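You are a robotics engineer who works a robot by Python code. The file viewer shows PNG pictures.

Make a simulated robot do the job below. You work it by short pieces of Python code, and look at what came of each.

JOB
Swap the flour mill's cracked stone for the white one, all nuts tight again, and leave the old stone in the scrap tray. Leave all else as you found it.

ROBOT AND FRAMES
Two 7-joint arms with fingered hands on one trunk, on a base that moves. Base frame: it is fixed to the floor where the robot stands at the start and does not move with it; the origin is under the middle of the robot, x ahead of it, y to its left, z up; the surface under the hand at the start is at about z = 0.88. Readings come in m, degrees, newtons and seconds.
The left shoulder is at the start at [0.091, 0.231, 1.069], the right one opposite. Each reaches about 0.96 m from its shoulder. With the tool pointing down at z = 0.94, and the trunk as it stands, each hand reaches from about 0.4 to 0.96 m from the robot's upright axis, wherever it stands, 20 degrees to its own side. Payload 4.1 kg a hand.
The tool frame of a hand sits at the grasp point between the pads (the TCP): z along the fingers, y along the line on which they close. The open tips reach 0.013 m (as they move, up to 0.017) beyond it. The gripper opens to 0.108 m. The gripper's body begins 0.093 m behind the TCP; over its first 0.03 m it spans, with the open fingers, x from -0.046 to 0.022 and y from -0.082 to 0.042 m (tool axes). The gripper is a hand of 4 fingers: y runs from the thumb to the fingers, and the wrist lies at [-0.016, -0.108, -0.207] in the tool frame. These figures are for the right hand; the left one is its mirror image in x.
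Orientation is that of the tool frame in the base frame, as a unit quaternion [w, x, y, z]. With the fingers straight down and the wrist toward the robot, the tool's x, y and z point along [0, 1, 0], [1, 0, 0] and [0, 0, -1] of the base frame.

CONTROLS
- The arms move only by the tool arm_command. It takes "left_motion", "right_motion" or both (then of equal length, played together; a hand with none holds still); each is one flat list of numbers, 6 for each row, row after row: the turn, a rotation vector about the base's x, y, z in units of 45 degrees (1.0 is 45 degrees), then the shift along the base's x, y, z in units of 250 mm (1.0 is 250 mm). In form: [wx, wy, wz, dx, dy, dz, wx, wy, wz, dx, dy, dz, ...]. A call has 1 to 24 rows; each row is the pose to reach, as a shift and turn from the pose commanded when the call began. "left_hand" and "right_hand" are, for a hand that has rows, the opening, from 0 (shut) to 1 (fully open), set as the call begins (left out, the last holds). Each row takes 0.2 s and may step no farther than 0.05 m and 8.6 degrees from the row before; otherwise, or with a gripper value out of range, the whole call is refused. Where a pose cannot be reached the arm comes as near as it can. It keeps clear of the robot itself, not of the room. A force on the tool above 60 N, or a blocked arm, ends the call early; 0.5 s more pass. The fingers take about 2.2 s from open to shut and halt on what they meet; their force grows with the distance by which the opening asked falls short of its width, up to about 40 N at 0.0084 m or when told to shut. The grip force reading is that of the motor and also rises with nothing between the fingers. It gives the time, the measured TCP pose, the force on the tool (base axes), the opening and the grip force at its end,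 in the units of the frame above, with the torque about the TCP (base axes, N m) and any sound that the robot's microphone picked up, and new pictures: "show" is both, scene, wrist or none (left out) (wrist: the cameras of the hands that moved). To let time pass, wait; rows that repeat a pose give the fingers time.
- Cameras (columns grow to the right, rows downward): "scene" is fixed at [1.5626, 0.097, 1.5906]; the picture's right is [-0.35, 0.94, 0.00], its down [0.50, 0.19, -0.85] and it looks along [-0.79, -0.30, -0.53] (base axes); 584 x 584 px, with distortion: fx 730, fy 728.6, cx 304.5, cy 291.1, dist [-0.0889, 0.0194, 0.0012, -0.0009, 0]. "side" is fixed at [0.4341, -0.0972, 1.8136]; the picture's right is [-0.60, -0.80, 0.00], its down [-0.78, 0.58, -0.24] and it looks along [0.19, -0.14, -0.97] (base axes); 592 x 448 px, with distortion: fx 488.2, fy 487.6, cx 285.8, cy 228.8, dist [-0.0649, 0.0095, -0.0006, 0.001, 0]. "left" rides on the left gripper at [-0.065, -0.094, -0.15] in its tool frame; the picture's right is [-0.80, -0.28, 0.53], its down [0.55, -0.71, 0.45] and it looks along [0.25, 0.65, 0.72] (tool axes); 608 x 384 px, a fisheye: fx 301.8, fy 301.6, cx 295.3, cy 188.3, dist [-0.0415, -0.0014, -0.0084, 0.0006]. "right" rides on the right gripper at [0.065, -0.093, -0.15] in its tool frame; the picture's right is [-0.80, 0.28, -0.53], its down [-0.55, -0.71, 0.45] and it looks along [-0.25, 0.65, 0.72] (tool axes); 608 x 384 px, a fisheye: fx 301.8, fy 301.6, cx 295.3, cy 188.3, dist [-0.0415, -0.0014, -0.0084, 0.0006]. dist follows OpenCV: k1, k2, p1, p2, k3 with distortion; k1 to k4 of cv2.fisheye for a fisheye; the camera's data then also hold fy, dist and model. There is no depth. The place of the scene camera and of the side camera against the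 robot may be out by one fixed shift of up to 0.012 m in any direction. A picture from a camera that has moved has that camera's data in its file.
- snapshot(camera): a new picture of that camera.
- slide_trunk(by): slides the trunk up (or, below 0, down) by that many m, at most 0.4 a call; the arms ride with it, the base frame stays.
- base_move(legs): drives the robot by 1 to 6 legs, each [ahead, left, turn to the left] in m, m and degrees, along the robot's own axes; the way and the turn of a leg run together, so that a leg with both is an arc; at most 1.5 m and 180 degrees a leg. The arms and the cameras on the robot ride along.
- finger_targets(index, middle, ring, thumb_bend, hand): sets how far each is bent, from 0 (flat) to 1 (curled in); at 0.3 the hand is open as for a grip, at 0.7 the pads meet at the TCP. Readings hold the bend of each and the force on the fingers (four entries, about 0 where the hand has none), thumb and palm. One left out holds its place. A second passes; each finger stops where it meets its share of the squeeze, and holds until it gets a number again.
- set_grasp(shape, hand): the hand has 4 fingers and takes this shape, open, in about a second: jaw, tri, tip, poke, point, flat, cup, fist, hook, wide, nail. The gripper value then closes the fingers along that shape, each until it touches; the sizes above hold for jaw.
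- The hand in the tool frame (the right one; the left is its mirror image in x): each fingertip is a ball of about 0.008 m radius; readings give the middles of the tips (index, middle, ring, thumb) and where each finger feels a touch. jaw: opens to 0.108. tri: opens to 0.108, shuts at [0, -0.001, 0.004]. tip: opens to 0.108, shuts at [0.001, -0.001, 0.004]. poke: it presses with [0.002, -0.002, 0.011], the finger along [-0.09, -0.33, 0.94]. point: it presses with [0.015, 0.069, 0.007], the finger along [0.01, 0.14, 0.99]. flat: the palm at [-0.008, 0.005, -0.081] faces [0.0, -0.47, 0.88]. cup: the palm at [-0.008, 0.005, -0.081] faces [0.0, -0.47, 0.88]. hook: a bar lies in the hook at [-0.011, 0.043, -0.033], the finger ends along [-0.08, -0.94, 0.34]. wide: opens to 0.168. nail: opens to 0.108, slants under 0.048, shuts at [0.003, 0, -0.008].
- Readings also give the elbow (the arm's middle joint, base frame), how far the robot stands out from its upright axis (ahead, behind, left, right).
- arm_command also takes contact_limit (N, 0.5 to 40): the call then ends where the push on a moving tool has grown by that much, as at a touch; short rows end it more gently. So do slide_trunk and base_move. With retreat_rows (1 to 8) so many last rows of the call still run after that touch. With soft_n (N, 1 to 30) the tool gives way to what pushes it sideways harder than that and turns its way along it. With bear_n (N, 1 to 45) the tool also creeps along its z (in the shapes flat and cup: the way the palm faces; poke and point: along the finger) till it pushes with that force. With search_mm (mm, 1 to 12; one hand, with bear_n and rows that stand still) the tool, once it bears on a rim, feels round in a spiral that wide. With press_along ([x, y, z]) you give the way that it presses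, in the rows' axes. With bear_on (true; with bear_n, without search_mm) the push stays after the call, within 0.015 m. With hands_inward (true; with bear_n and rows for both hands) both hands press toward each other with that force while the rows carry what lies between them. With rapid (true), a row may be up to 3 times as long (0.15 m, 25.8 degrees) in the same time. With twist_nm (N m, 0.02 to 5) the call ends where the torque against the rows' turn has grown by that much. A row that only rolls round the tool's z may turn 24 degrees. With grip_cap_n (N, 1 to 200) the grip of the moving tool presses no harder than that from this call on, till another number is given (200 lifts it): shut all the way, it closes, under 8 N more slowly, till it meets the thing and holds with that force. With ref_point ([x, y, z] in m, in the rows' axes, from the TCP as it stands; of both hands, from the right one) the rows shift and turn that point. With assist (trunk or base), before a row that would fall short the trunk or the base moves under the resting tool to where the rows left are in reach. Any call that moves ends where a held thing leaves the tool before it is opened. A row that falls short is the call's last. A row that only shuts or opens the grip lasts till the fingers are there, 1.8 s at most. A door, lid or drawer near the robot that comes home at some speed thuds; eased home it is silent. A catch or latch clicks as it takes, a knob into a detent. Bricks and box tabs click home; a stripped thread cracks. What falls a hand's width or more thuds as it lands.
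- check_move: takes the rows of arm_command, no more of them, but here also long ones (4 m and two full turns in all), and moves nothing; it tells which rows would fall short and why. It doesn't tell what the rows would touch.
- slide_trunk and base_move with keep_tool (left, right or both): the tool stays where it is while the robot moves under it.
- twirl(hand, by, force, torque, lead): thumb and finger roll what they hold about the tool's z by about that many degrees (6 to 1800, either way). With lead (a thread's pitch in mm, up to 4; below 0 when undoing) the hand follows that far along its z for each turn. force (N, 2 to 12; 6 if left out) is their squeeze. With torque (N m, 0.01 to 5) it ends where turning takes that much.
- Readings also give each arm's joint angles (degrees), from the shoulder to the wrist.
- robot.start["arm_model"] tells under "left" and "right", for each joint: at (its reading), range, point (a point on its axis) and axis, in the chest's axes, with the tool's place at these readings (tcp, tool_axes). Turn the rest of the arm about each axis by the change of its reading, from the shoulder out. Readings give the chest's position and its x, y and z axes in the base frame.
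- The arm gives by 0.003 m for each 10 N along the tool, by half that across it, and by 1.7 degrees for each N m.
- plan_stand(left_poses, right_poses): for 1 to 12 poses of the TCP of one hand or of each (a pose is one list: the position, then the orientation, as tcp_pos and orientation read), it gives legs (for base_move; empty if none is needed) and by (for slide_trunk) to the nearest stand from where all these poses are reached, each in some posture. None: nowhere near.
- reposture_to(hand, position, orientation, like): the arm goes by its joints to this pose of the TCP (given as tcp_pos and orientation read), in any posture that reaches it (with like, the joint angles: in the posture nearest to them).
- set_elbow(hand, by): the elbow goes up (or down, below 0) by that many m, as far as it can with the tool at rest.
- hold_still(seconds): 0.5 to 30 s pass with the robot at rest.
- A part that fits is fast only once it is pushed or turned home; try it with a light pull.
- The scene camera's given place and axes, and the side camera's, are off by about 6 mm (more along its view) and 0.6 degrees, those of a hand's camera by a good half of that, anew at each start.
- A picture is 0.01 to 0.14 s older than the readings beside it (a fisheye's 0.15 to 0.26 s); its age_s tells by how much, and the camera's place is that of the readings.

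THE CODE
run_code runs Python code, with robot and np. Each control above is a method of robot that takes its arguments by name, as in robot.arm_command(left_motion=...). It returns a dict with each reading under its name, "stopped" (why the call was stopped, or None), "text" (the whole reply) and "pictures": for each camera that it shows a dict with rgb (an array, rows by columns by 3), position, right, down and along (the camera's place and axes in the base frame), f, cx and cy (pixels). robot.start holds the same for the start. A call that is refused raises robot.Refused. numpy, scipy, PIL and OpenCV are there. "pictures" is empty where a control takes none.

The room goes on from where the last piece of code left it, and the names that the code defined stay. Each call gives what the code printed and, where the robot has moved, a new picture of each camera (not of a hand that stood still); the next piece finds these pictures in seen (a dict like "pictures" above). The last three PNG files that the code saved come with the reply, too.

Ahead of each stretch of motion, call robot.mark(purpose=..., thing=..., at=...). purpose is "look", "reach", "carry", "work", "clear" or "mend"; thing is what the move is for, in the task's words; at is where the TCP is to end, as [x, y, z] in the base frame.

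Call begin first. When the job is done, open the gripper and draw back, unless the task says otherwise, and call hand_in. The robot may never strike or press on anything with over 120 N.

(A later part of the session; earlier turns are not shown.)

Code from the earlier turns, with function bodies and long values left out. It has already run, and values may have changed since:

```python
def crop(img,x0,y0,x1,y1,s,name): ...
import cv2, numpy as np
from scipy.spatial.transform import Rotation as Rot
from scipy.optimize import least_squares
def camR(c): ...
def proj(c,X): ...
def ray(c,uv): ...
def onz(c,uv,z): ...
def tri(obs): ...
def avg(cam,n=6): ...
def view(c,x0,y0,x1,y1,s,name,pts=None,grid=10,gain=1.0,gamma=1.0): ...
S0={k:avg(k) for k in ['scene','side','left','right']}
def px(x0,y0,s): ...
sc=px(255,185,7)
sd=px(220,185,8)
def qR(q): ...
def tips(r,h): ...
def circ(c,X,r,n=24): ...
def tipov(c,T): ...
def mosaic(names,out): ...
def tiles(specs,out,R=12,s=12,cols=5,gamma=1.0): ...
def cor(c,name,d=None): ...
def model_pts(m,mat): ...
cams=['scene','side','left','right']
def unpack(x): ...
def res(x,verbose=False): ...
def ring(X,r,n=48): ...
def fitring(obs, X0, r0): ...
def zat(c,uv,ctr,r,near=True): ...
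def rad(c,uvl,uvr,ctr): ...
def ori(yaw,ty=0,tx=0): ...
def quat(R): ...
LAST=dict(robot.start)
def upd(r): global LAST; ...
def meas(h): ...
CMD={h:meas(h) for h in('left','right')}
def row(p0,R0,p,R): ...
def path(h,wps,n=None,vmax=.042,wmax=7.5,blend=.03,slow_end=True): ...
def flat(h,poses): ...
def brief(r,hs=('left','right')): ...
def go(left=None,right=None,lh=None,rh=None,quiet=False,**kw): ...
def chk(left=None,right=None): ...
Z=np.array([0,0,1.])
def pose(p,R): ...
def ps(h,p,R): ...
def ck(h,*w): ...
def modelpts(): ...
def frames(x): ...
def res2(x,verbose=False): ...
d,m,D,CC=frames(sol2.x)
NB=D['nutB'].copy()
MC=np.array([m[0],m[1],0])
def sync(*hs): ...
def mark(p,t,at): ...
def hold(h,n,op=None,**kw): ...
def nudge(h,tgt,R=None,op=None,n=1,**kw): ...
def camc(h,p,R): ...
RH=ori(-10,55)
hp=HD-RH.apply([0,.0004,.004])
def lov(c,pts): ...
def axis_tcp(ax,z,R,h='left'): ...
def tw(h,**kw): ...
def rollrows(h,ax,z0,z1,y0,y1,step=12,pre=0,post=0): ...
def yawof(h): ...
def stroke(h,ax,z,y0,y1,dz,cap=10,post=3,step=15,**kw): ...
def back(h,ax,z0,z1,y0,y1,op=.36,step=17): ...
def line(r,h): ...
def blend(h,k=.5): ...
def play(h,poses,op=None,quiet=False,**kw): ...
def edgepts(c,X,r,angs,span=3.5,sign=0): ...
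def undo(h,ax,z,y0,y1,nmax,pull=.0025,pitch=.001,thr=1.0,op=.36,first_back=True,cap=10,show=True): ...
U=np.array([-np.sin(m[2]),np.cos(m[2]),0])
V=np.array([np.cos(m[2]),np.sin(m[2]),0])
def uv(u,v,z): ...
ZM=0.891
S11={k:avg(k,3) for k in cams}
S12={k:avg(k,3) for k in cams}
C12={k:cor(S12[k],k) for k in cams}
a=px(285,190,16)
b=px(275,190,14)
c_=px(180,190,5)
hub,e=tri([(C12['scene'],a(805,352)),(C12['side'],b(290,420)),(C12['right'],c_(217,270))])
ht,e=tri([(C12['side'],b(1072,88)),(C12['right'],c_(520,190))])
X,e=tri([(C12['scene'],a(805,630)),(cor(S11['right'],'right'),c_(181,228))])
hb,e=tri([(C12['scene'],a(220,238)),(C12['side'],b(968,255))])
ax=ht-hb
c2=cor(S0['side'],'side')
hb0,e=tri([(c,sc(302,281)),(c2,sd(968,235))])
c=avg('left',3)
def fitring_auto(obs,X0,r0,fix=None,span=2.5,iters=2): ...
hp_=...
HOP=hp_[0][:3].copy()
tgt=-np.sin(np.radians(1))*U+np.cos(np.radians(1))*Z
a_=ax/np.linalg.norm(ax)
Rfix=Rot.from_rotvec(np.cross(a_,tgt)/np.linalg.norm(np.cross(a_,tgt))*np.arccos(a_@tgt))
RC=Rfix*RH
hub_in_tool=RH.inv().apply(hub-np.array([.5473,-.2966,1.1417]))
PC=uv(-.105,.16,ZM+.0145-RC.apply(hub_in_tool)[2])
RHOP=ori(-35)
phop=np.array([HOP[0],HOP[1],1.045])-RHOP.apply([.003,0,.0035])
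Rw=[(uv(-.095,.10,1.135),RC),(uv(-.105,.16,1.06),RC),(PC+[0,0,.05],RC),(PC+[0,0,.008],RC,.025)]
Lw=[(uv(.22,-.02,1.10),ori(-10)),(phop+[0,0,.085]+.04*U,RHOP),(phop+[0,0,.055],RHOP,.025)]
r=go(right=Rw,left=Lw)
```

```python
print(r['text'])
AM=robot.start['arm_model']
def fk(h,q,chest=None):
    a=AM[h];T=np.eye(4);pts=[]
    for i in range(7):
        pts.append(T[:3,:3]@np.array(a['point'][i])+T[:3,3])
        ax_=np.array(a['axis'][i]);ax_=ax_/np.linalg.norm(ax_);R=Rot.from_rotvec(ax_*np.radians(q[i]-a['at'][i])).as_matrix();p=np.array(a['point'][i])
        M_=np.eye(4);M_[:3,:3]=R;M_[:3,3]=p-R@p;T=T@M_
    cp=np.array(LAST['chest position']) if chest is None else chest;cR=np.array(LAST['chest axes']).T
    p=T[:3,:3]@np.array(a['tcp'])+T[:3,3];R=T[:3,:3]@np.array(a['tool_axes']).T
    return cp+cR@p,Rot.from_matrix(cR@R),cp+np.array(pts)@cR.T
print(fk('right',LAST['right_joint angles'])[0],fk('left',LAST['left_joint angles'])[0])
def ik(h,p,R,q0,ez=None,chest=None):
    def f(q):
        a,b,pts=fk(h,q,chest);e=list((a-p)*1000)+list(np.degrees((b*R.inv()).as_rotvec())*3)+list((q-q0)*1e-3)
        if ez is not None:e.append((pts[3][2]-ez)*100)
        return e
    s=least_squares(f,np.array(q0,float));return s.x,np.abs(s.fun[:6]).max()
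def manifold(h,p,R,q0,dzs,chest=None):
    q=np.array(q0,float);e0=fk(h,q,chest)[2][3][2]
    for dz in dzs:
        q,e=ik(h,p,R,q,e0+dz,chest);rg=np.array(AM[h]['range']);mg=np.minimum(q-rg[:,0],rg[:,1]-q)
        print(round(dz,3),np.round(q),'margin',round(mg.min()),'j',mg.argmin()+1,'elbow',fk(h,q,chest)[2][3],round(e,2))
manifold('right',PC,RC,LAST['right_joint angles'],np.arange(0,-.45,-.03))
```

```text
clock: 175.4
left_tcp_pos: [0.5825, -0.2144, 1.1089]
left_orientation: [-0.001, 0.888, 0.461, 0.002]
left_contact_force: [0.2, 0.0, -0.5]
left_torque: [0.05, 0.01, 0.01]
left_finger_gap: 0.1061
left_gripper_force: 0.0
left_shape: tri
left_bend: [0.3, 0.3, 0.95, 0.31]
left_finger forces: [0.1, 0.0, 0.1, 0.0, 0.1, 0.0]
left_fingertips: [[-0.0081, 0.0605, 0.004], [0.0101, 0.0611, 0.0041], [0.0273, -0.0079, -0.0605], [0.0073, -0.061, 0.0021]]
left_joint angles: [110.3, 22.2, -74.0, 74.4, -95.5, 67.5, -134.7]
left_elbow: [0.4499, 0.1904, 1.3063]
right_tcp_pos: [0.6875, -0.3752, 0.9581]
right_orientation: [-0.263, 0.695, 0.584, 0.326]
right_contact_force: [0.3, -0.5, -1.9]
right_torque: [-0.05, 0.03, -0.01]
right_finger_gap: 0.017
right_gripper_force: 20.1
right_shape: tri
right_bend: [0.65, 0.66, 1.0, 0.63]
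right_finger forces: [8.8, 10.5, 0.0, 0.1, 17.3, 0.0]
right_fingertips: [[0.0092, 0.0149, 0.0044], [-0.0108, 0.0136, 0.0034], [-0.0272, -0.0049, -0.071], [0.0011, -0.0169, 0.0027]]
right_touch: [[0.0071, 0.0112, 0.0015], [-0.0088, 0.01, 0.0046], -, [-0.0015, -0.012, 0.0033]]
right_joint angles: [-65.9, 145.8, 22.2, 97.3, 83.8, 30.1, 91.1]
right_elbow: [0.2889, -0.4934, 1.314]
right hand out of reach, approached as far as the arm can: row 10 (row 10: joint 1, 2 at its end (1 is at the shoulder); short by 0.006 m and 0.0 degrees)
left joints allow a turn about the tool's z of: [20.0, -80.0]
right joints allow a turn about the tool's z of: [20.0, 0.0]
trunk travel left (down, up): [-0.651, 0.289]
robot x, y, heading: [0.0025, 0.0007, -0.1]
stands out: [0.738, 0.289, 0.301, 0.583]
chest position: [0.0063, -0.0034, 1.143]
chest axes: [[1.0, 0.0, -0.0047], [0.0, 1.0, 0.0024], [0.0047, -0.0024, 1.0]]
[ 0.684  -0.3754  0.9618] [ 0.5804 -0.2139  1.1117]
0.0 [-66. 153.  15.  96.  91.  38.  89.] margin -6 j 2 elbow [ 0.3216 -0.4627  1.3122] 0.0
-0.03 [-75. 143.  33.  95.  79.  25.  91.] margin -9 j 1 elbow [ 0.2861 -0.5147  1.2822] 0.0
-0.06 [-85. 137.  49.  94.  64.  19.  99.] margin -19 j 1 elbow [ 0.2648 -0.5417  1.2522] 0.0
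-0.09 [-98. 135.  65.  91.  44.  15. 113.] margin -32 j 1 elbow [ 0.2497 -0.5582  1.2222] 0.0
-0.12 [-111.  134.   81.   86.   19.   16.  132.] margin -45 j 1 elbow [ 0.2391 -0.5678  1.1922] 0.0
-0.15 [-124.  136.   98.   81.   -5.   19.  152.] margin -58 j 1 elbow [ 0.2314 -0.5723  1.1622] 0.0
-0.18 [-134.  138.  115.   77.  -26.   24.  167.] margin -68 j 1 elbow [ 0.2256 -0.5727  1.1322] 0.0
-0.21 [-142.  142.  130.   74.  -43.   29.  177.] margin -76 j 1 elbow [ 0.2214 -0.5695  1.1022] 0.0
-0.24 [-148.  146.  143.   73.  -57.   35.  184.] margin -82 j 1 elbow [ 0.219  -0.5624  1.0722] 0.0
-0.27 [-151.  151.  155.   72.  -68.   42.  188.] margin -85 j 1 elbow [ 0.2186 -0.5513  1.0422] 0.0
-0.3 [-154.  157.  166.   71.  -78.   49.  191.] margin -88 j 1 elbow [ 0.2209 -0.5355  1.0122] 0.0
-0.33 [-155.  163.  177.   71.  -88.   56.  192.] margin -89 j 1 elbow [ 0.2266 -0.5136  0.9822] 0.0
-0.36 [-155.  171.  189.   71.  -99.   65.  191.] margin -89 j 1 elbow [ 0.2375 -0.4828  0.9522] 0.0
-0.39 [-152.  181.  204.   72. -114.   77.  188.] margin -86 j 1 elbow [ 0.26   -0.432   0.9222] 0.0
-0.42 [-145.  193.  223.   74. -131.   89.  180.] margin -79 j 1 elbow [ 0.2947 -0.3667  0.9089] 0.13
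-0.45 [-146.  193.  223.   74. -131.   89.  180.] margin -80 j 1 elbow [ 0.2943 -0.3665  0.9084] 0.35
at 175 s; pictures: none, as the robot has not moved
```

```python
rng=np.random.default_rng(0)
def best(h,p,R,q0,chest=None):
    rg=np.array(AM[h]['range'],float);mid=rg.mean(1);half=(rg[:,1]-rg[:,0])/2
    def f(q):
        a,b,pts=fk(h,q,chest);return list((a-p)*1000)+list(np.degrees((b*R.inv()).as_rotvec())*3)+list(((q-mid)/half)**4*.5)
    s=least_squares(f,np.clip(q0,rg[:,0]+1,rg[:,1]-1),bounds=(rg[:,0],rg[:,1]),max_nfev=60);q=s.x
    return q,round(np.abs(s.fun[:6]).max(),1),round(np.minimum(q-rg[:,0],rg[:,1]-q).min()),fk(h,q,chest)[2][3]
ch=np.array(LAST['chest position'])-[0,0,.02]
WS=np.array([.421,-.522,0])
tests=[('crank',PC,RC),('handle',hp,RH),('nutB-90',NB,ori(-90)),('nutB-20',NB,ori(-20)),('nutB60',NB,ori(60)),('nutB110',NB,ori(110)),('stone',MC+[0,0,.985],ori(10,30)),('stoneup',MC+[0,0,1.14],ori(10,30)),('white',WS+[0,0,.93],ori(10,30)),('tray',np.array([.587,-.585,.935]),ori(10,30))]
for nm,q0 in (('flipped',[0,120,5,120,90,-40,90]),('natural',[82,45,-115,91,44,15,113]),('natural2',[80,45,-90,100,90,-40,90]),('mirror',[100,45,60,90,100,-60,90])):
    print(nm)
    for n,p,R in tests:
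        q,e,mg,el=best('right',p,R,np.array(q0,float),ch);print('  ',n,np.round(q),e,'margin',mg,np.round(el,2))
```

```text
flipped
   crank [ 24.  64. -11. 103.  81. -49.  49.] 0.0 margin 41 [ 0.22 -0.57  0.98]
   handle [-18. 109.  20. 132.  91. -16.  83.] 0.0 margin 12 [ 0.1  -0.6   1.25]
   nutB-90 [ -66.  147.   78.  121.   97. -100.  157.] 13.9 margin 0 [ 0.3  -0.47  1.31]
   nutB-20 [-45. 138.  47. 134.  69. -60. 104.] 0.0 margin 9 [ 0.23 -0.5   1.35]
   nutB60 [-49. 133.  53. 114. 137. -39. -30.] 0.0 margin 14 [ 0.21 -0.53  1.33]
   nutB110 [-64. 144.  67.  89. 158. -75. -87.] 0.0 margin 2 [ 0.29 -0.48  1.31]
   stone [-52. 139.  35. 123.  64.  -4.  90.] 0.0 margin 8 [ 0.24 -0.51  1.33]
   stoneup [-41. 133.  56. 116. 122. -33.  47.] 0.0 margin 14 [ 0.2  -0.52  1.35]
   white [  93.  122. -111.  113.  144.  -42.  -21.] 0.0 margin 20 [ 0.03 -0.6   1.24]
   tray [ 21.  77.  -1.  78. 109. -75.  -5.] 0.0 margin 40 [ 0.18 -0.61  1.06]
natural
   crank [  79.   88. -109.   99.   32.   12.  122.] 0.0 margin 38 [ 0.25 -0.58  1.2 ]
   handle [ 131.  108. -147.  122.  -13.   11.  172.] 5.0 margin 0 [ 0.11 -0.6   1.26]
   nutB-90 [ 127.   61. -121.  124.  104.  -92.  161.] 0.0 margin 11 [ 0.34 -0.42  1.39]
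   nutB-20 [ 127.   91. -147.  110.  -35.   18.  172.] 86.5 margin 0 [ 0.2  -0.56  1.31]
   nutB60 [ 94.  91. -96. 104. -50.  49. 138.] 0.0 margin 34 [ 0.23 -0.57  1.26]
   nutB110 [ 93.  78. -96.  87. -35.  79.  86.] 0.0 margin 36 [ 0.31 -0.54  1.25]
   stone [ 122.   80. -147.  118.   -7.    4.  153.] 0.0 margin 0 [ 0.26 -0.53  1.33]
   stoneup [ 140.   83. -147.  107.  -18.   28.  172.] 12.3 margin 0 [ 0.22 -0.52  1.37]
   white [ 40. 120. -85. 106.   2.  39. 113.] 0.0 margin 27 [ 0.06 -0.59  1.28]
   tray [  67.   94. -101.   66.   -8.   55.  128.] 0.0 margin 44 [ 0.2 -0.6  1.2]
natural2
   crank [ 57.  87. -68. 104. 108. -16.  44.] 0.0 margin 40 [ 0.23 -0.6   1.16]
   handle [  6. 113.  -7. 134.  92. -11.  83.] 0.0 margin 10 [ 0.1  -0.59  1.27]
   nutB-90 [ 127.   61. -121.  124.  104.  -92.  161.] 0.0 margin 11 [ 0.34 -0.42  1.39]
   nutB-20 [ 99.  85. -93. 141.  64. -79. 101.] 0.0 margin 3 [ 0.26 -0.56  1.27]
   nutB60 [ 72.  90. -58. 124. 111. -55. -11.] 0.0 margin 20 [ 0.23 -0.59  1.22]
   nutB110 [ 80.  78. -62. 103. 136. -83. -66.] 0.0 margin 28 [ 0.3  -0.55  1.21]
   stone [ 61.  85. -61. 131.  74. -40.  69.] 0.0 margin 13 [ 0.25 -0.59  1.17]
   stoneup [ 75.  86. -48. 125.  98. -57.  62.] 0.0 margin 19 [ 0.25 -0.58  1.22]
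   white [  95.  122. -112.  113.  143.  -42.  -21.] 0.0 margin 21 [ 0.03 -0.6   1.24]
   tray [ 46.  93. -52.  76. 139. -57. -19.] 0.0 margin 25 [ 0.18 -0.61  1.17]
mirror
   crank [ 26.  39.  12. 102.  66. -77.  41.] 0.0 margin 38 [ 0.26 -0.47  0.88]
   handle [ 13.  74.  12. 134.  83. -57.  80.] 0.0 margin 10 [ 0.15 -0.61  1.03]
   nutB-90 [115. -23. 147.  83. 164. -71. 101.] 139.7 margin 0 [0.38 0.02 1.18]
   nutB-20 [ 81.  84. -71. 141.  64. -87.  98.] 0.0 margin 3 [ 0.27 -0.56  1.22]
   nutB60 [ 42.  69. -12. 123.  98. -83.  -4.] 0.0 margin 21 [ 0.27 -0.57  1.06]
   nutB110 [ 57.  66. -26. 104. 123. -99. -53.] 0.0 margin 16 [ 0.33 -0.54  1.1 ]
   stone [ 34.  60. -16. 129.  71. -74.  59.] 0.0 margin 15 [ 0.27 -0.55  0.99]
   stoneup [ 59.  76. -25. 124.  92. -71.  64.] 0.0 margin 20 [ 0.28 -0.57  1.15]
   white [-11.  59.  40. 116.  99. -88.  11.] 0.0 margin 27 [ 0.04 -0.58  0.94]
   tray [ 22.  68.  11.  79.  97. -85.  -2.] 0.0 margin 30 [ 0.2  -0.59  1.01]
at 175 s; pictures: none, as the robot has not moved
```

```python
mark('carry','crank',PC)
r=upd(robot.slide_trunk(by=-0.024,contact_limit=3));brief(r)
print(r['chest position'],r['right_joint angles'])
S14={k:avg(k,3) for k in cams};ST14=dict(LAST)
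view(S14['scene'],190,290,290,380,10,'a.png',gamma=.8)
view(S14['left'],280,180,440,380,5,'b.png',proj(cor(S14['left'],'left'),ring(HOP,.0417)),gamma=.8)
```

```text
t=177.5 stopped=the force on the tool changed by as much as was asked; the commanded pose is now the measured one
 left: p=[0.5819, -0.2139, 1.0883] yaw=-35.1 z=[ 0.004  0.002 -1.   ] F=[0.1, -0.2, -0.1] T=[0.01, 0.02, -0.02] gap=0.1061 gf=0.0 ff=[0.1, 0.1, 0.0, 0.0, 0.1, 0.0]
 right: p=[0.6868, -0.3764, 0.9401] yaw=-10.3 z=[ 0.146  0.747 -0.649] F=[0.0, 0.5, 0.3] T=[-0.05, 0.0, 0.02] gap=0.017 gf=20.1 ff=[8.9, 10.7, 0.1, 0.0, 17.5, 0.1]
[0.0043, -0.0025, 1.1252] [-65.7, 146.2, 21.7, 97.2, 84.0, 30.4, 91.1]
at 177 s; pictures: scene, right, left, side, a.png, b.png
```

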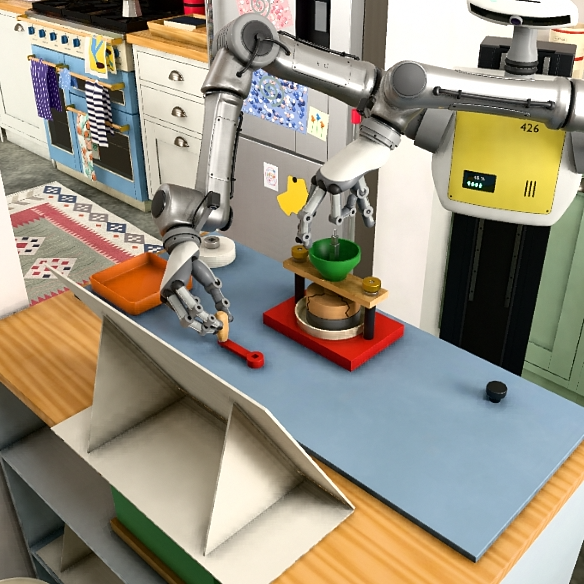

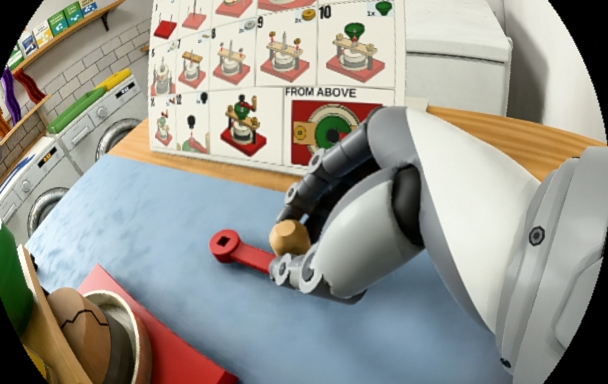

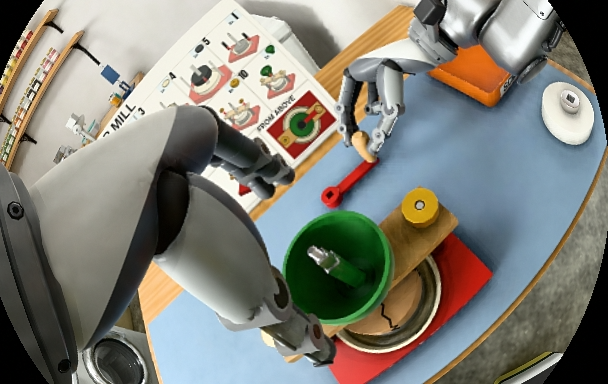

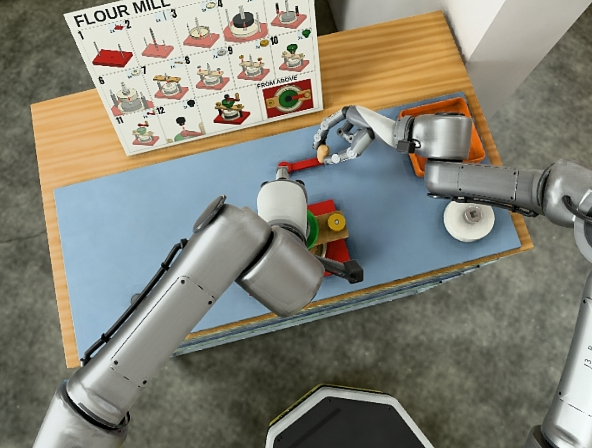

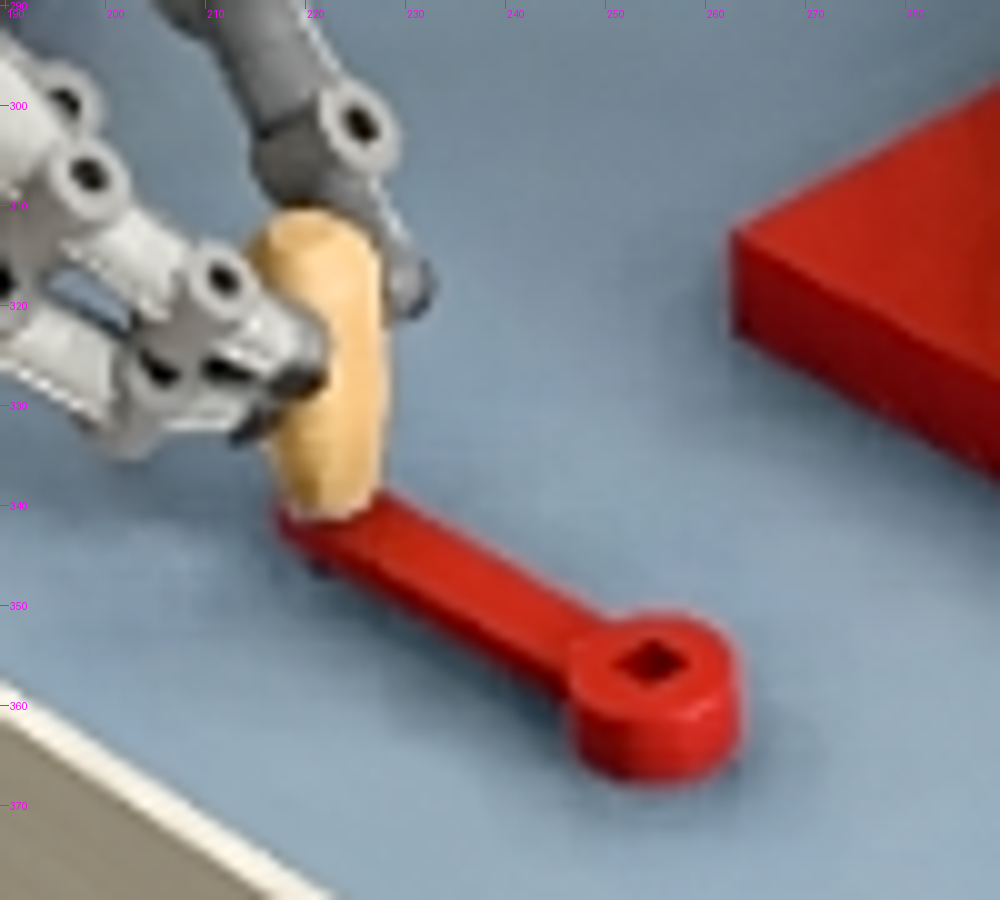

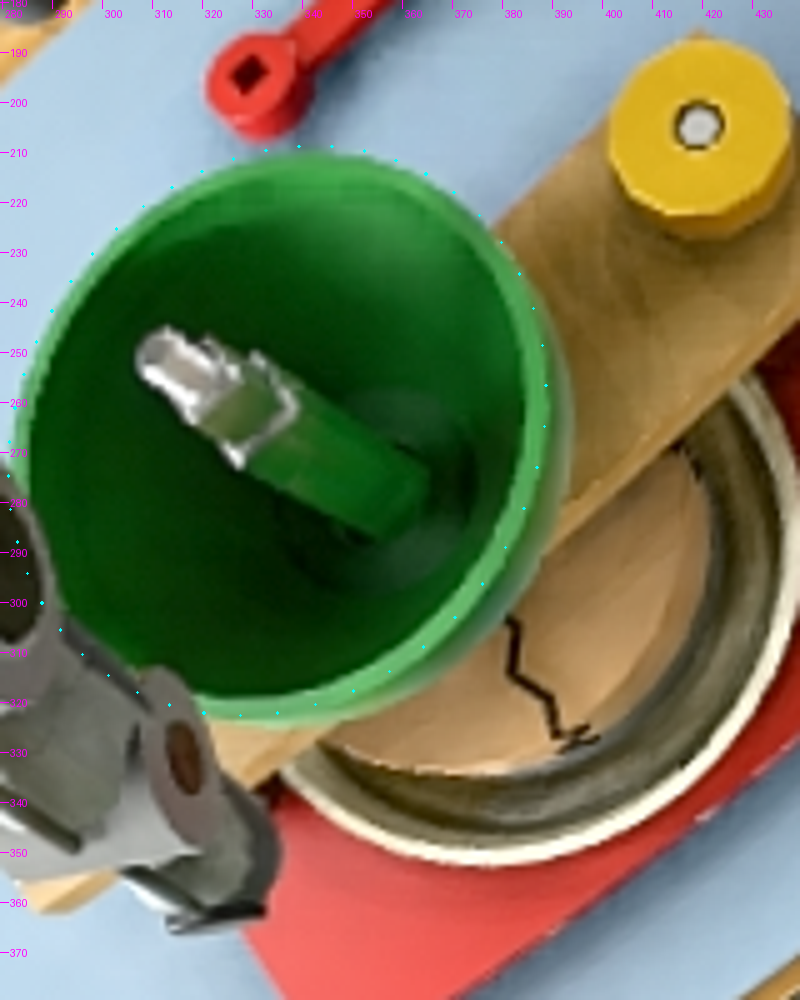

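```python
CPLACE=(np.array([.6870,-.3759,.9401]),RC)
CMD['right']=meas('right');CMD['left']=meas('left')
p,R=CMD['right']
mark('clear','crank',uv(-.17,.10,1.08))
r=hold('right',1,.42)
Rw=[(p-R.apply([0,0,.03])+[0,0,.01],R,.025),(uv(-.17,.10,1.10),ori(0,40))]
HOP=np.array([.5786,-.2165,1.0503]);phop=np.array([HOP[0],HOP[1],1.045])-RHOP.apply([.003,0,.0035])
Lw=[(phop+[0,0,.02],RHOP,.015),(phop,RHOP,.012)]
print(ck('right',*[w[:2] for w in Rw]),ck('left',*[w[:2] for w in Lw]))
mark('reach','hopper',phop)
r=go(right=Rw,left=Lw);print(phop,r['right_joint angles']);blend('right',.3);blend('left',.3)
S15={k:avg(k,3) for k in cams};ST15=dict(LAST)
view(S15['scene'],190,180,400,380,5,'a.png',gamma=.8)
```

```text
t=179.0 stopped=None
 right: p=[0.6866, -0.3765, 0.9404] yaw=-10.3 z=[ 0.146  0.747 -0.649] F=[-0.2, -0.2, 0.1] T=[0.04, 0.01, -0.01] gap=0.0453 gf=0.0 ff=[0.1, 0.1, 0.0, 0.0, 0.1, 0.0]
every row is in reach every row is in reach
t=181.1 stopped=None
 left: p=[0.5759, -0.2185, 1.0493] yaw=-35.1 z=[ 0.004  0.002 -1.   ] F=[0.2, 0.2, 1.0] T=[-0.04, -0.01, -0.01] gap=0.1061 gf=0.1 ff=[0.0, 0.0, 0.0, 0.1, 0.1, 0.1]
 right: p=[0.6076, -0.4104, 1.1014] yaw=0.0 z=[-0.005  0.643 -0.766] F=[0.3, 0.2, -0.1] T=[0.02, -0.01, -0.01] gap=0.0461 gf=0.0 ff=[0.0, 0.1, 0.1, 0.1, 0.0, 0.1]
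[ 0.5769 -0.219   1.0485] [-29.1, 136.3, -2.6, 96.1, 27.4, 38.1, 135.3]
at 181 s; pictures: scene, right, left, side, a.png
```

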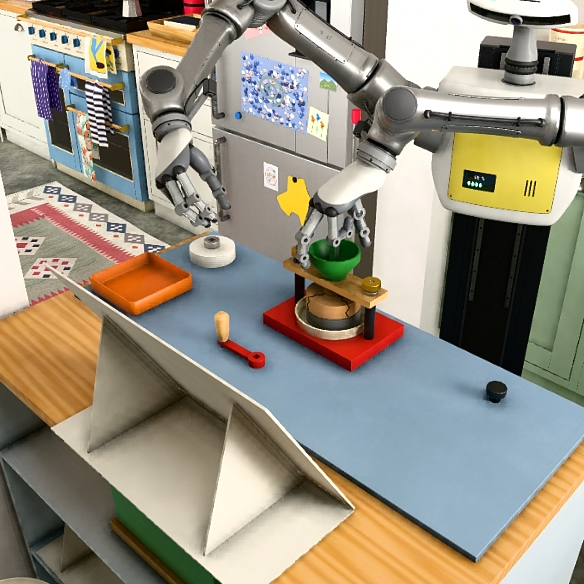

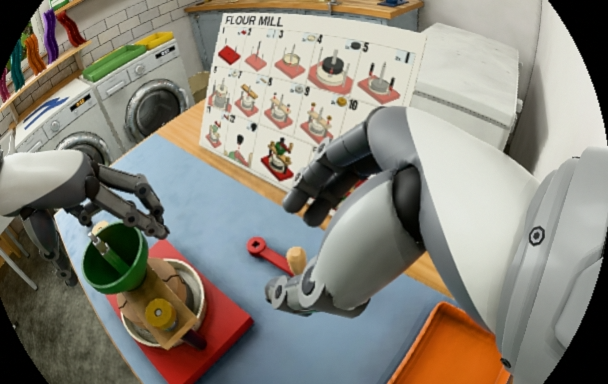

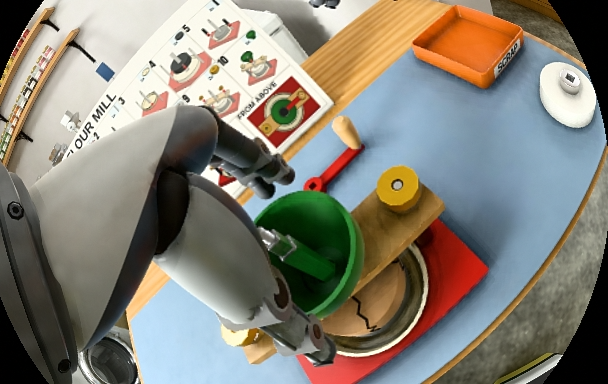

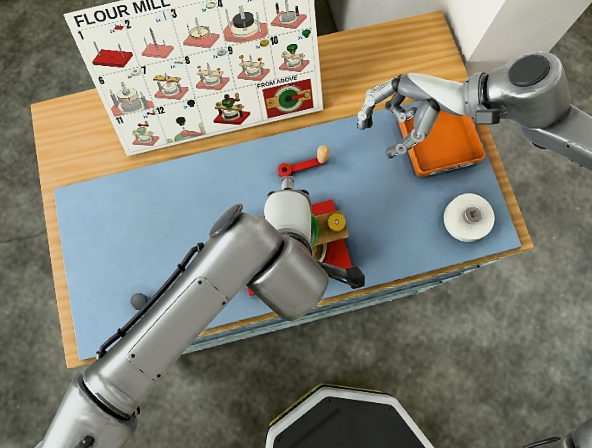

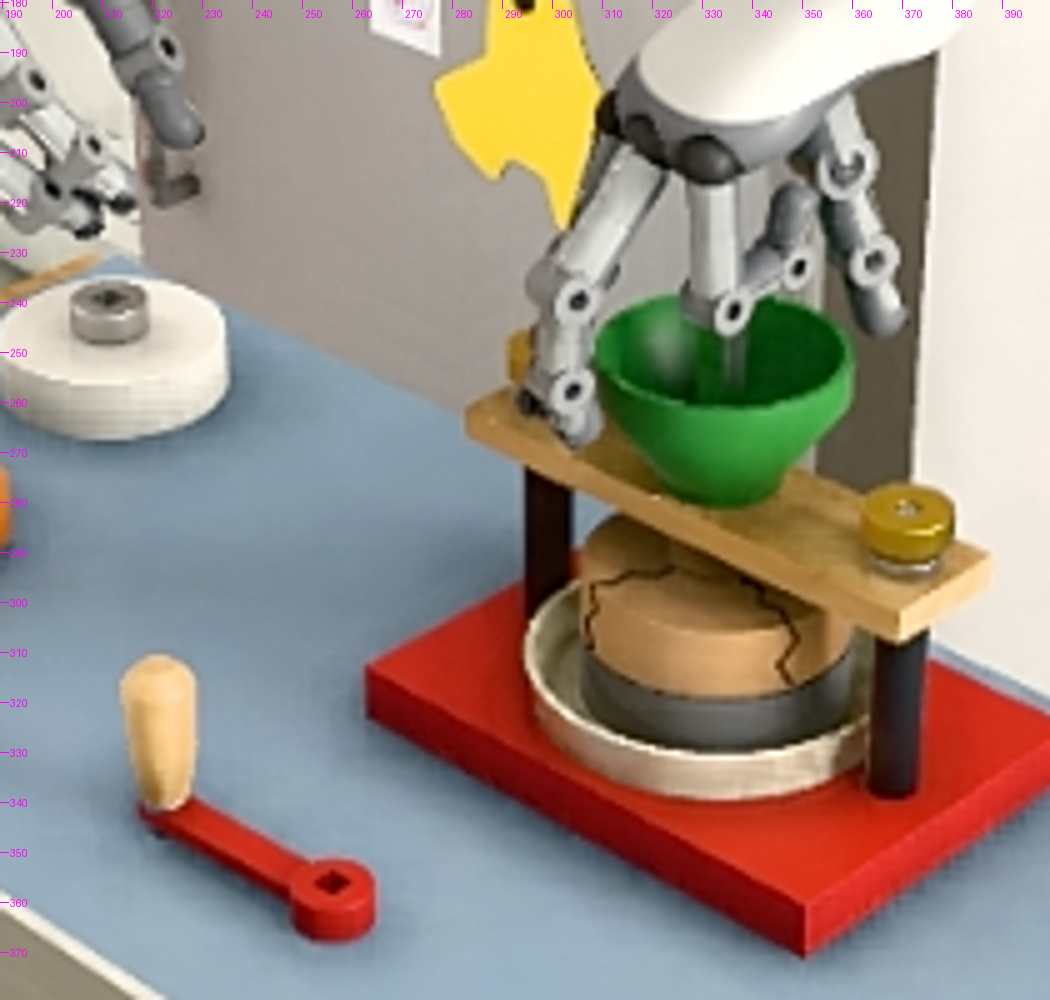

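```python
mark('reach','hopper',phop)
r=hold('left',1,0.0,grip_cap_n=9)
print(r['left_fingertips'],r.get('left_touch'))
HOP_ON=(CMD['left'],meas('left'));S16={k:avg(k,3) for k in('left','scene')}
p,R=CMD['left']
mark('carry','hopper',p+[0,0,.11])
r=play('left',[(p+[0,0,dz],R) for dz in (.002,.006,.011,.016,.022)],contact_limit=5)
S17={k:avg(k,3) for k in cams};ST17=dict(LAST)
view(S17['scene'],280,200,400,320,8,'a.png',gamma=.7)
view(S17['right'],40,170,220,350,5,'b.png',gamma=.7)
```

```text
t=182.8 stopped=None
 left: p=[0.5758, -0.2188, 1.0495] yaw=-35.1 z=[ 0.004  0.002 -1.   ] F=[0.3, -0.3, -0.1] T=[0.0, -0.02, 0.01] gap=0.0831 gf=3.9 ff=[0.9, 0.0, 0.0, 0.0, 0.1, 0.1]
[[-0.0088, 0.0456, 0.003], [0.0094, 0.0486, 0.0031], [0.0273, -0.0079, -0.0605], [0.0062, -0.0484, 0.0032]] [[-0.0093, 0.0404, 0.0051], None, None, None]
t=184.3 stopped=None
 left: p=[0.5766, -0.2181, 1.0731] yaw=-35.1 z=[ 0.003 -0.001 -1.   ] F=[0.0, 0.5, -0.2] T=[-0.05, 0.01, 0.0] gap=0.0782 gf=9.1 ff=[4.2, 4.3, 0.0, 0.0, 8.5, 0.0]
at 184 s; pictures: scene, left, side, a.png, b.png
```

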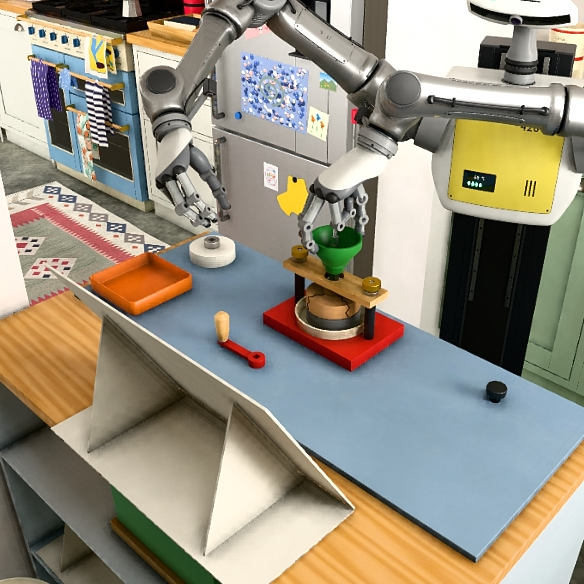

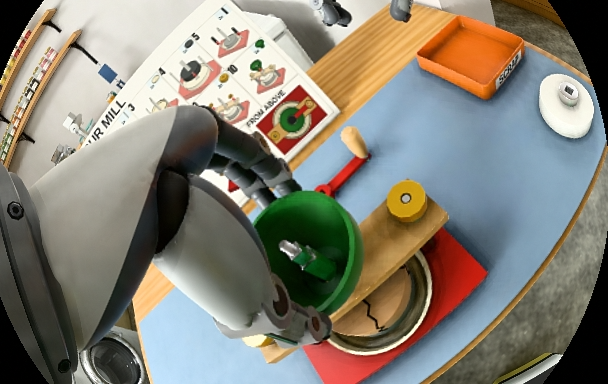

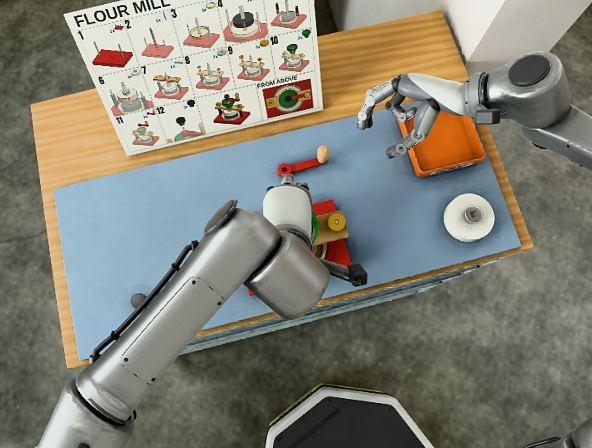

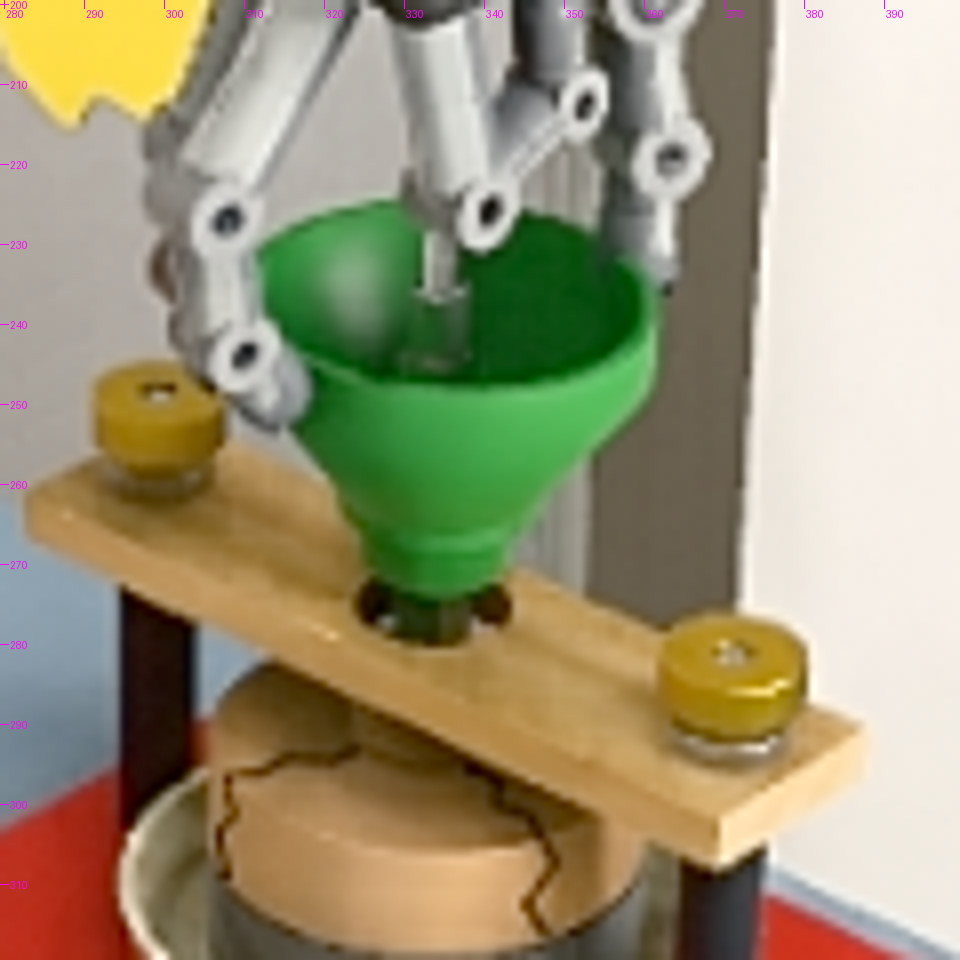

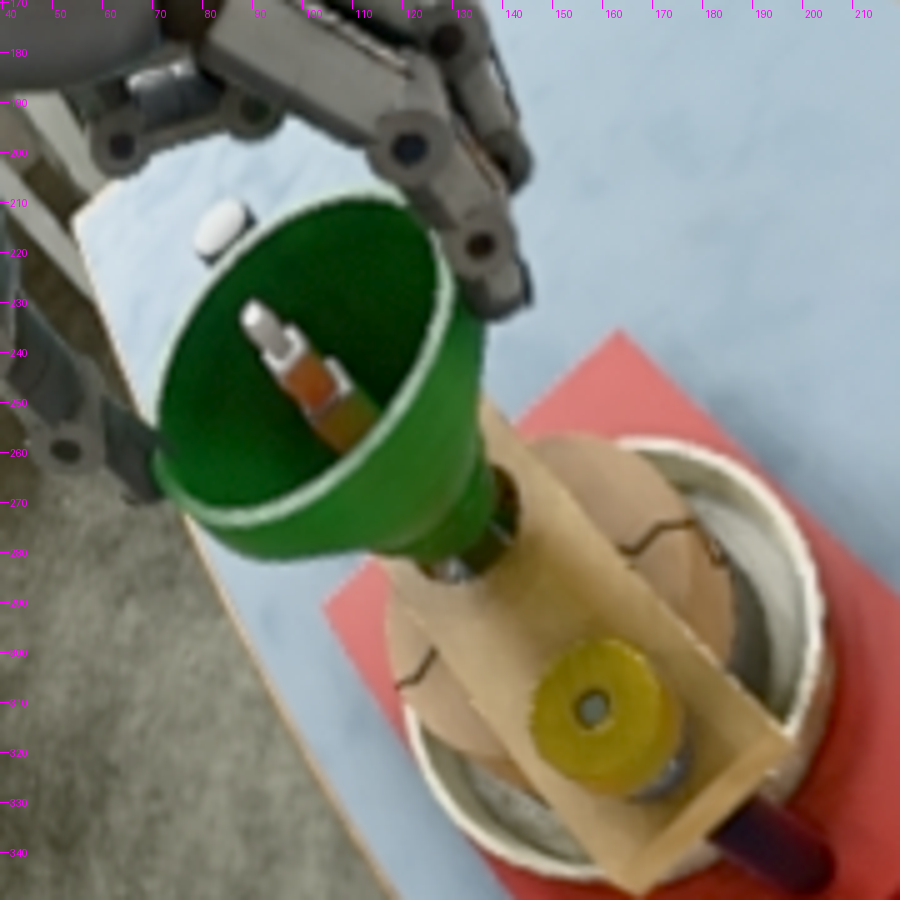

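```python
c=cor(S17['scene'],'scene');a=px(280,200,8)
zb=zat(c,a(435,598),HOP,.0135);print('spigot bottom',zb,'r',rad(c,a(362,560),a(510,560),HOP),'hole r',rad(c,a(355,608),a(515,608),HOP-[0,0,.05]))
hop_drop=meas('left')[0][2]-zb;print(hop_drop)
p,R=CMD['left']
PH=uv(.25,.12,ZM+hop_drop);RPH=ori(-15)
top=p+[0,0,.092]
Lw=[(top-[0,0,.012],R,.025),(top+[0,0,.004],R,.012),(top+[0,0,.004]+.05*U,R),(uv(.24,.11,1.06),RPH),(PH+[0,0,.045],RPH),(PH+[0,0,.007],RPH,.022)]
print(ck('left',*[w[:2] for w in Lw]))
pp=path('left',Lw);print(np.array([np.r_[(q[0]-p)@U,(q[0]-p)@V,q[0][2]-hop_drop] for q in pp])[:10])
```

```text
spigot bottom 1.0111631356808903 r 0.014874165526217177 hole r 0.016416134600082993
0.06193686431910961
every row is in reach
[[0.     0.     1.0195]
 [0.     0.     1.044 ]
 [0.     0.     1.0692]
 [0.     0.     1.0905]
 [0.0047 0.     1.1021]
 [0.0372 0.0009 1.1039]
 [0.0733 0.0134 1.092 ]
 [0.1063 0.0324 1.0738]
 [0.1394 0.0514 1.0557]
 [0.1724 0.0704 1.0375]]
at 184 s; pictures: scene, side
```

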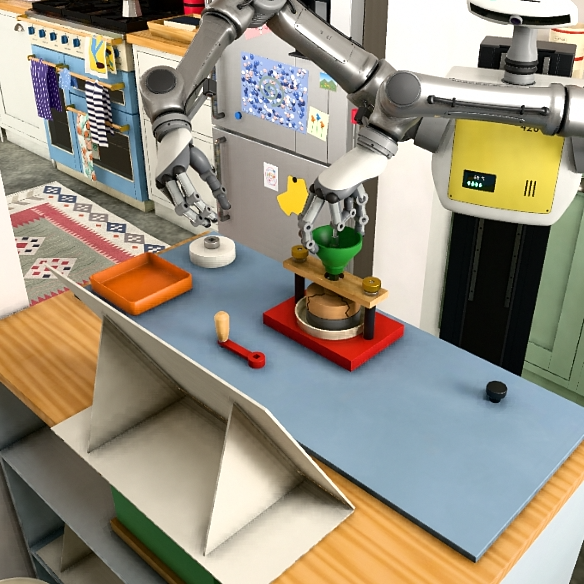

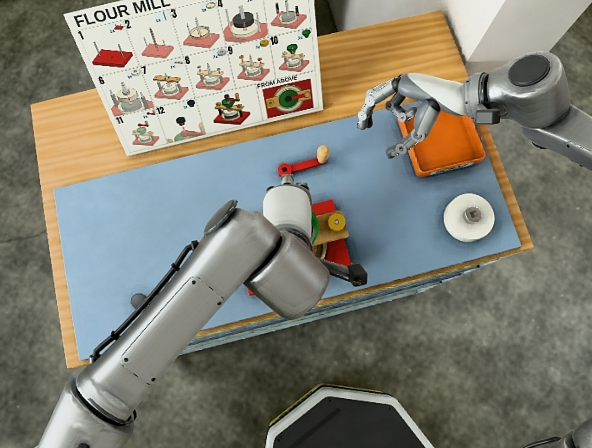

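```python
def setdown(h,p,R,start=.005,depth=.008,lim=2.5):
    zs=np.arange(start,-depth-1e-6,-.002)
    r=play(h,[(p+[0,0,dz],R) for dz in zs],contact_limit=lim);return r
Lw=[(top-[0,0,.012],R,.022),(top+[0,0,.010],R,.012),(top+[0,0,.010]+.05*U,R,.03),(uv(.24,.11,1.06),RPH),(PH+[0,0,.045],RPH),(PH+[0,0,.007],RPH,.022)]
mark('carry','hopper',PH)
r=go(left=Lw);blend('left',.3)
r=setdown('left',PH,RPH,lim=3);print(PH)
c=avg('scene',3);u=proj(cor(c,'scene'),PH)[0];view(c,u[0]-50,u[1]-50,u[0]+50,u[1]+60,8,'a.png',proj(cor(c,'scene'),ring([PH[0],PH[1],ZM],.0145,24)),gamma=.7)
```

```text
t=188.6 stopped=None
 left: p=[0.7892, -0.0314, 0.9605] yaw=-15.1 z=[ 0.001 -0.004 -1.   ] F=[0.5, 0.0, -0.9] T=[-0.01, -0.02, -0.01] gap=0.0756 gf=8.5 ff=[4.2, 3.8, 0.0, 0.2, 8.2, 0.0]
t=190.5 stopped=stopped in row 7 (left hand): the force on the tool changed by as much as was asked; the commanded pose now lies on the row's line, as far along as the tool got
 left: p=[0.7878, -0.0313, 0.9529] yaw=-15.1 z=[ 0.001 -0.004 -1.   ] F=[0.7, -0.3, 0.9] T=[0.02, -0.03, 0.01] gap=0.0756 gf=9.0 ff=[4.3, 3.8, 0.1, 0.0, 7.9, 0.1]
[ 0.7876 -0.032   0.9529]
at 191 s; pictures: scene, left, side, a.png
```

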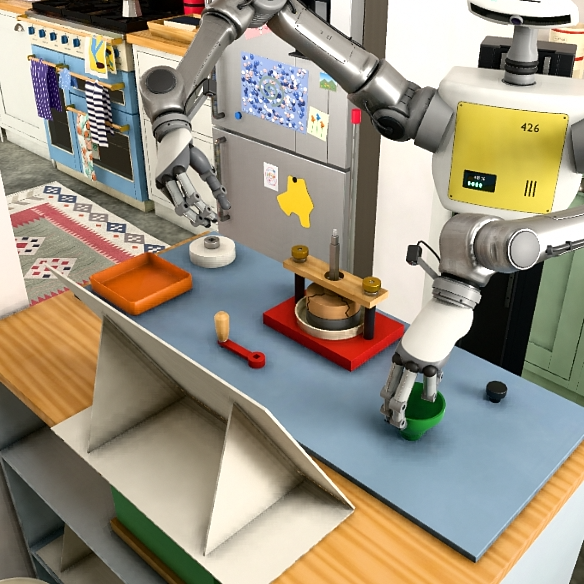

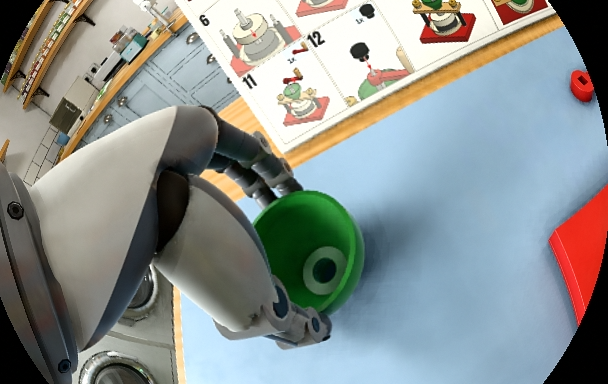

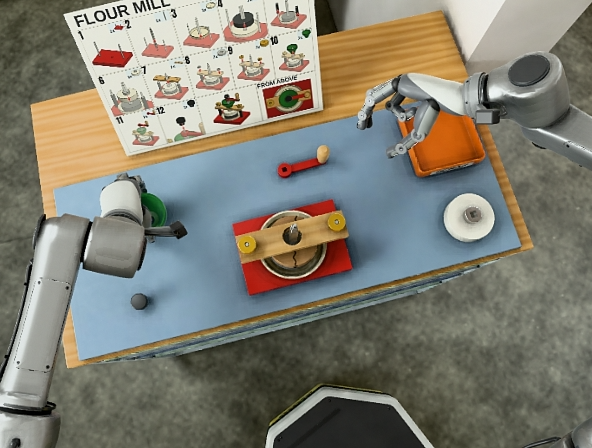

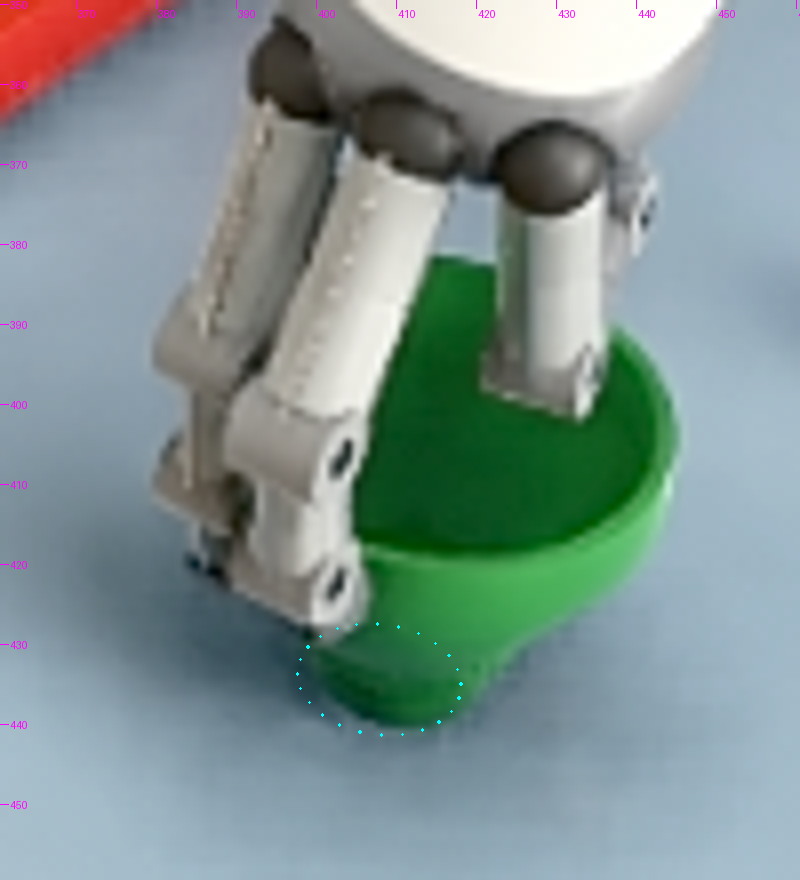

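```python
HPLACE=(np.array([.7880,-.0315,.9529]),RPH);S18={k:avg(k,3) for k in cams};ST18=dict(LAST)
p,R=CMD['left']
mark('clear','hopper',p+[0,0,.08])
r=play('left',[(p,R),(p+[0,0,.006],R),(p+[0,0,.025],R),(p+[0,0,.055]-.01*U,R),(p+[0,0,.08]-.025*U-.015*V,R),(p+[0,0,.095]-.04*U-.03*V,R)],op=.95);blend('left',.3)
print('here');manifold('right',*meas('right'),LAST['right_joint angles'],np.arange(0,-.36,-.04))
for y in (0,30):
    q,e,mg,el=best('right',NB+[0,0,.09],ori(y),np.array([0,120,5,120,90,-40,60.]));print('nutB hover',y)
    manifold('right',NB+[0,0,.09],ori(y),q,np.arange(0,-.36,-.04))
```

```text
t=193.2 stopped=None
 left: p=[0.7432, -0.0567, 1.0476] yaw=-15.0 z=[ 0.004 -0.002 -1.   ] F=[0.5, 1.6, -0.1] T=[0.0, 0.0, 0.0] gap=0.1014 gf=0.0 ff=[0.0, 0.0, 0.0, 0.0, 0.1, 0.1]
here
0.0 [-31. 137.  -2.  95.  28.  39. 135.] margin 10 j 2 elbow [ 0.1823 -0.5153  1.3666] 0.0
-0.04 [-38. 128.  13.  91.   8.  38. 150.] margin 19 j 2 elbow [ 0.17   -0.5496  1.3266] 0.0
-0.08 [-56. 122.  40.  86. -11.  41. 164.] margin 8 j 7 elbow [ 0.1655 -0.5722  1.2866] 0.0
-0.12 [-94. 120.  86.  81. -29.  45. 175.] margin -28 j 1 elbow [ 0.1663 -0.586   1.2466] 0.0
-0.16 [-125.  124.  127.   80.  -44.   51.  183.] margin -59 j 1 elbow [ 0.1712 -0.5928  1.2066] 0.0
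-0.2 [-140.  129.  150.   79.  -57.   58.  189.] margin -74 j 1 elbow [ 0.18   -0.593   1.1666] 0.0
-0.24 [-145.  136.  166.   78.  -68.   66.  193.] margin -79 j 1 elbow [ 0.1931 -0.5867  1.1266] 0.0
-0.28 [-147.  144.  178.   77.  -79.   75.  195.] margin -81 j 1 elbow [ 0.2117 -0.5726  1.0866] 0.0
-0.32 [-145.  153.  190.   77.  -91.   85.  196.] margin -79 j 1 elbow [ 0.2381 -0.5475  1.0466] 0.0
nutB hover 0
0.0 [-35. 132.  50. 128.  88. -55.  69.] margin 15 j 2 elbow [ 0.1782 -0.5213  1.3613] 0.0
-0.04 [-55. 128.  73. 128.  84. -64.  69.] margin 11 j 1 elbow [ 0.1939 -0.5425  1.3213] 0.0
-0.08 [-78. 128.  99. 128.  80. -72.  68.] margin -12 j 1 elbow [ 0.2103 -0.5554  1.2813] 0.0
-0.12 [-98. 131. 122. 128.  77. -80.  66.] margin -32 j 1 elbow [ 0.2273 -0.561   1.2413] 0.0
-0.16 [-112.  135.  138.  128.   74.  -87.   64.] margin -46 j 1 elbow [ 0.2451 -0.5596  1.2013] 0.0
-0.2 [-120.  141.  149.  129.   71.  -95.   62.] margin -54 j 1 elbow [ 0.2637 -0.5513  1.1613] 0.0
-0.24 [-125.  148.  158.  129.   67. -103.   60.] margin -59 j 1 elbow [ 0.2837 -0.5353  1.1213] 0.0
-0.28 [-128.  156.  165.  128.   63. -112.   56.] margin -62 j 1 elbow [ 0.3054 -0.5095  1.0813] 0.0
-0.32 [-129.  166.  172.  128.   56. -121.   50.] margin -63 j 1 elbow [ 0.3299 -0.4695  1.0413] 0.0
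nutB hover 30
0.0 [-34. 130.  49. 122. 110. -43.  23.] margin 17 j 2 elbow [ 0.1703 -0.531   1.3533] 0.0
-0.04 [-56. 126.  74. 121. 103. -51.  26.] margin 10 j 1 elbow [ 0.1821 -0.5524  1.3133] 0.0
-0.08 [-83. 125. 104. 121.  97. -59.  28.] margin -17 j 1 elbow [ 0.1956 -0.5657  1.2733] 0.0
-0.12 [-105.  128.  129.  122.   93.  -67.   29.] margin -39 j 1 elbow [ 0.2107 -0.5716  1.2333] 0.0
-0.16 [-118.  134.  146.  123.   89.  -75.   29.] margin -52 j 1 elbow [ 0.2273 -0.5707  1.1933] 0.0
-0.2 [-126.  140.  158.  123.   85.  -83.   28.] margin -60 j 1 elbow [ 0.2457 -0.5627  1.1533] 0.0
-0.24 [-130.  147.  166.  123.   82.  -92.   27.] margin -64 j 1 elbow [ 0.2664 -0.5467  1.1133] 0.0
-0.28 [-132.  156.  174.  123.   78. -101.   26.] margin -66 j 1 elbow [ 0.2902 -0.5204  1.0733] 0.0
-0.32 [-132.  166.  181.  123.   72. -112.   23.] margin -66 j 1 elbow [ 0.319  -0.4776  1.0333] 0.0
at 193 s; pictures: scene, left, side
```

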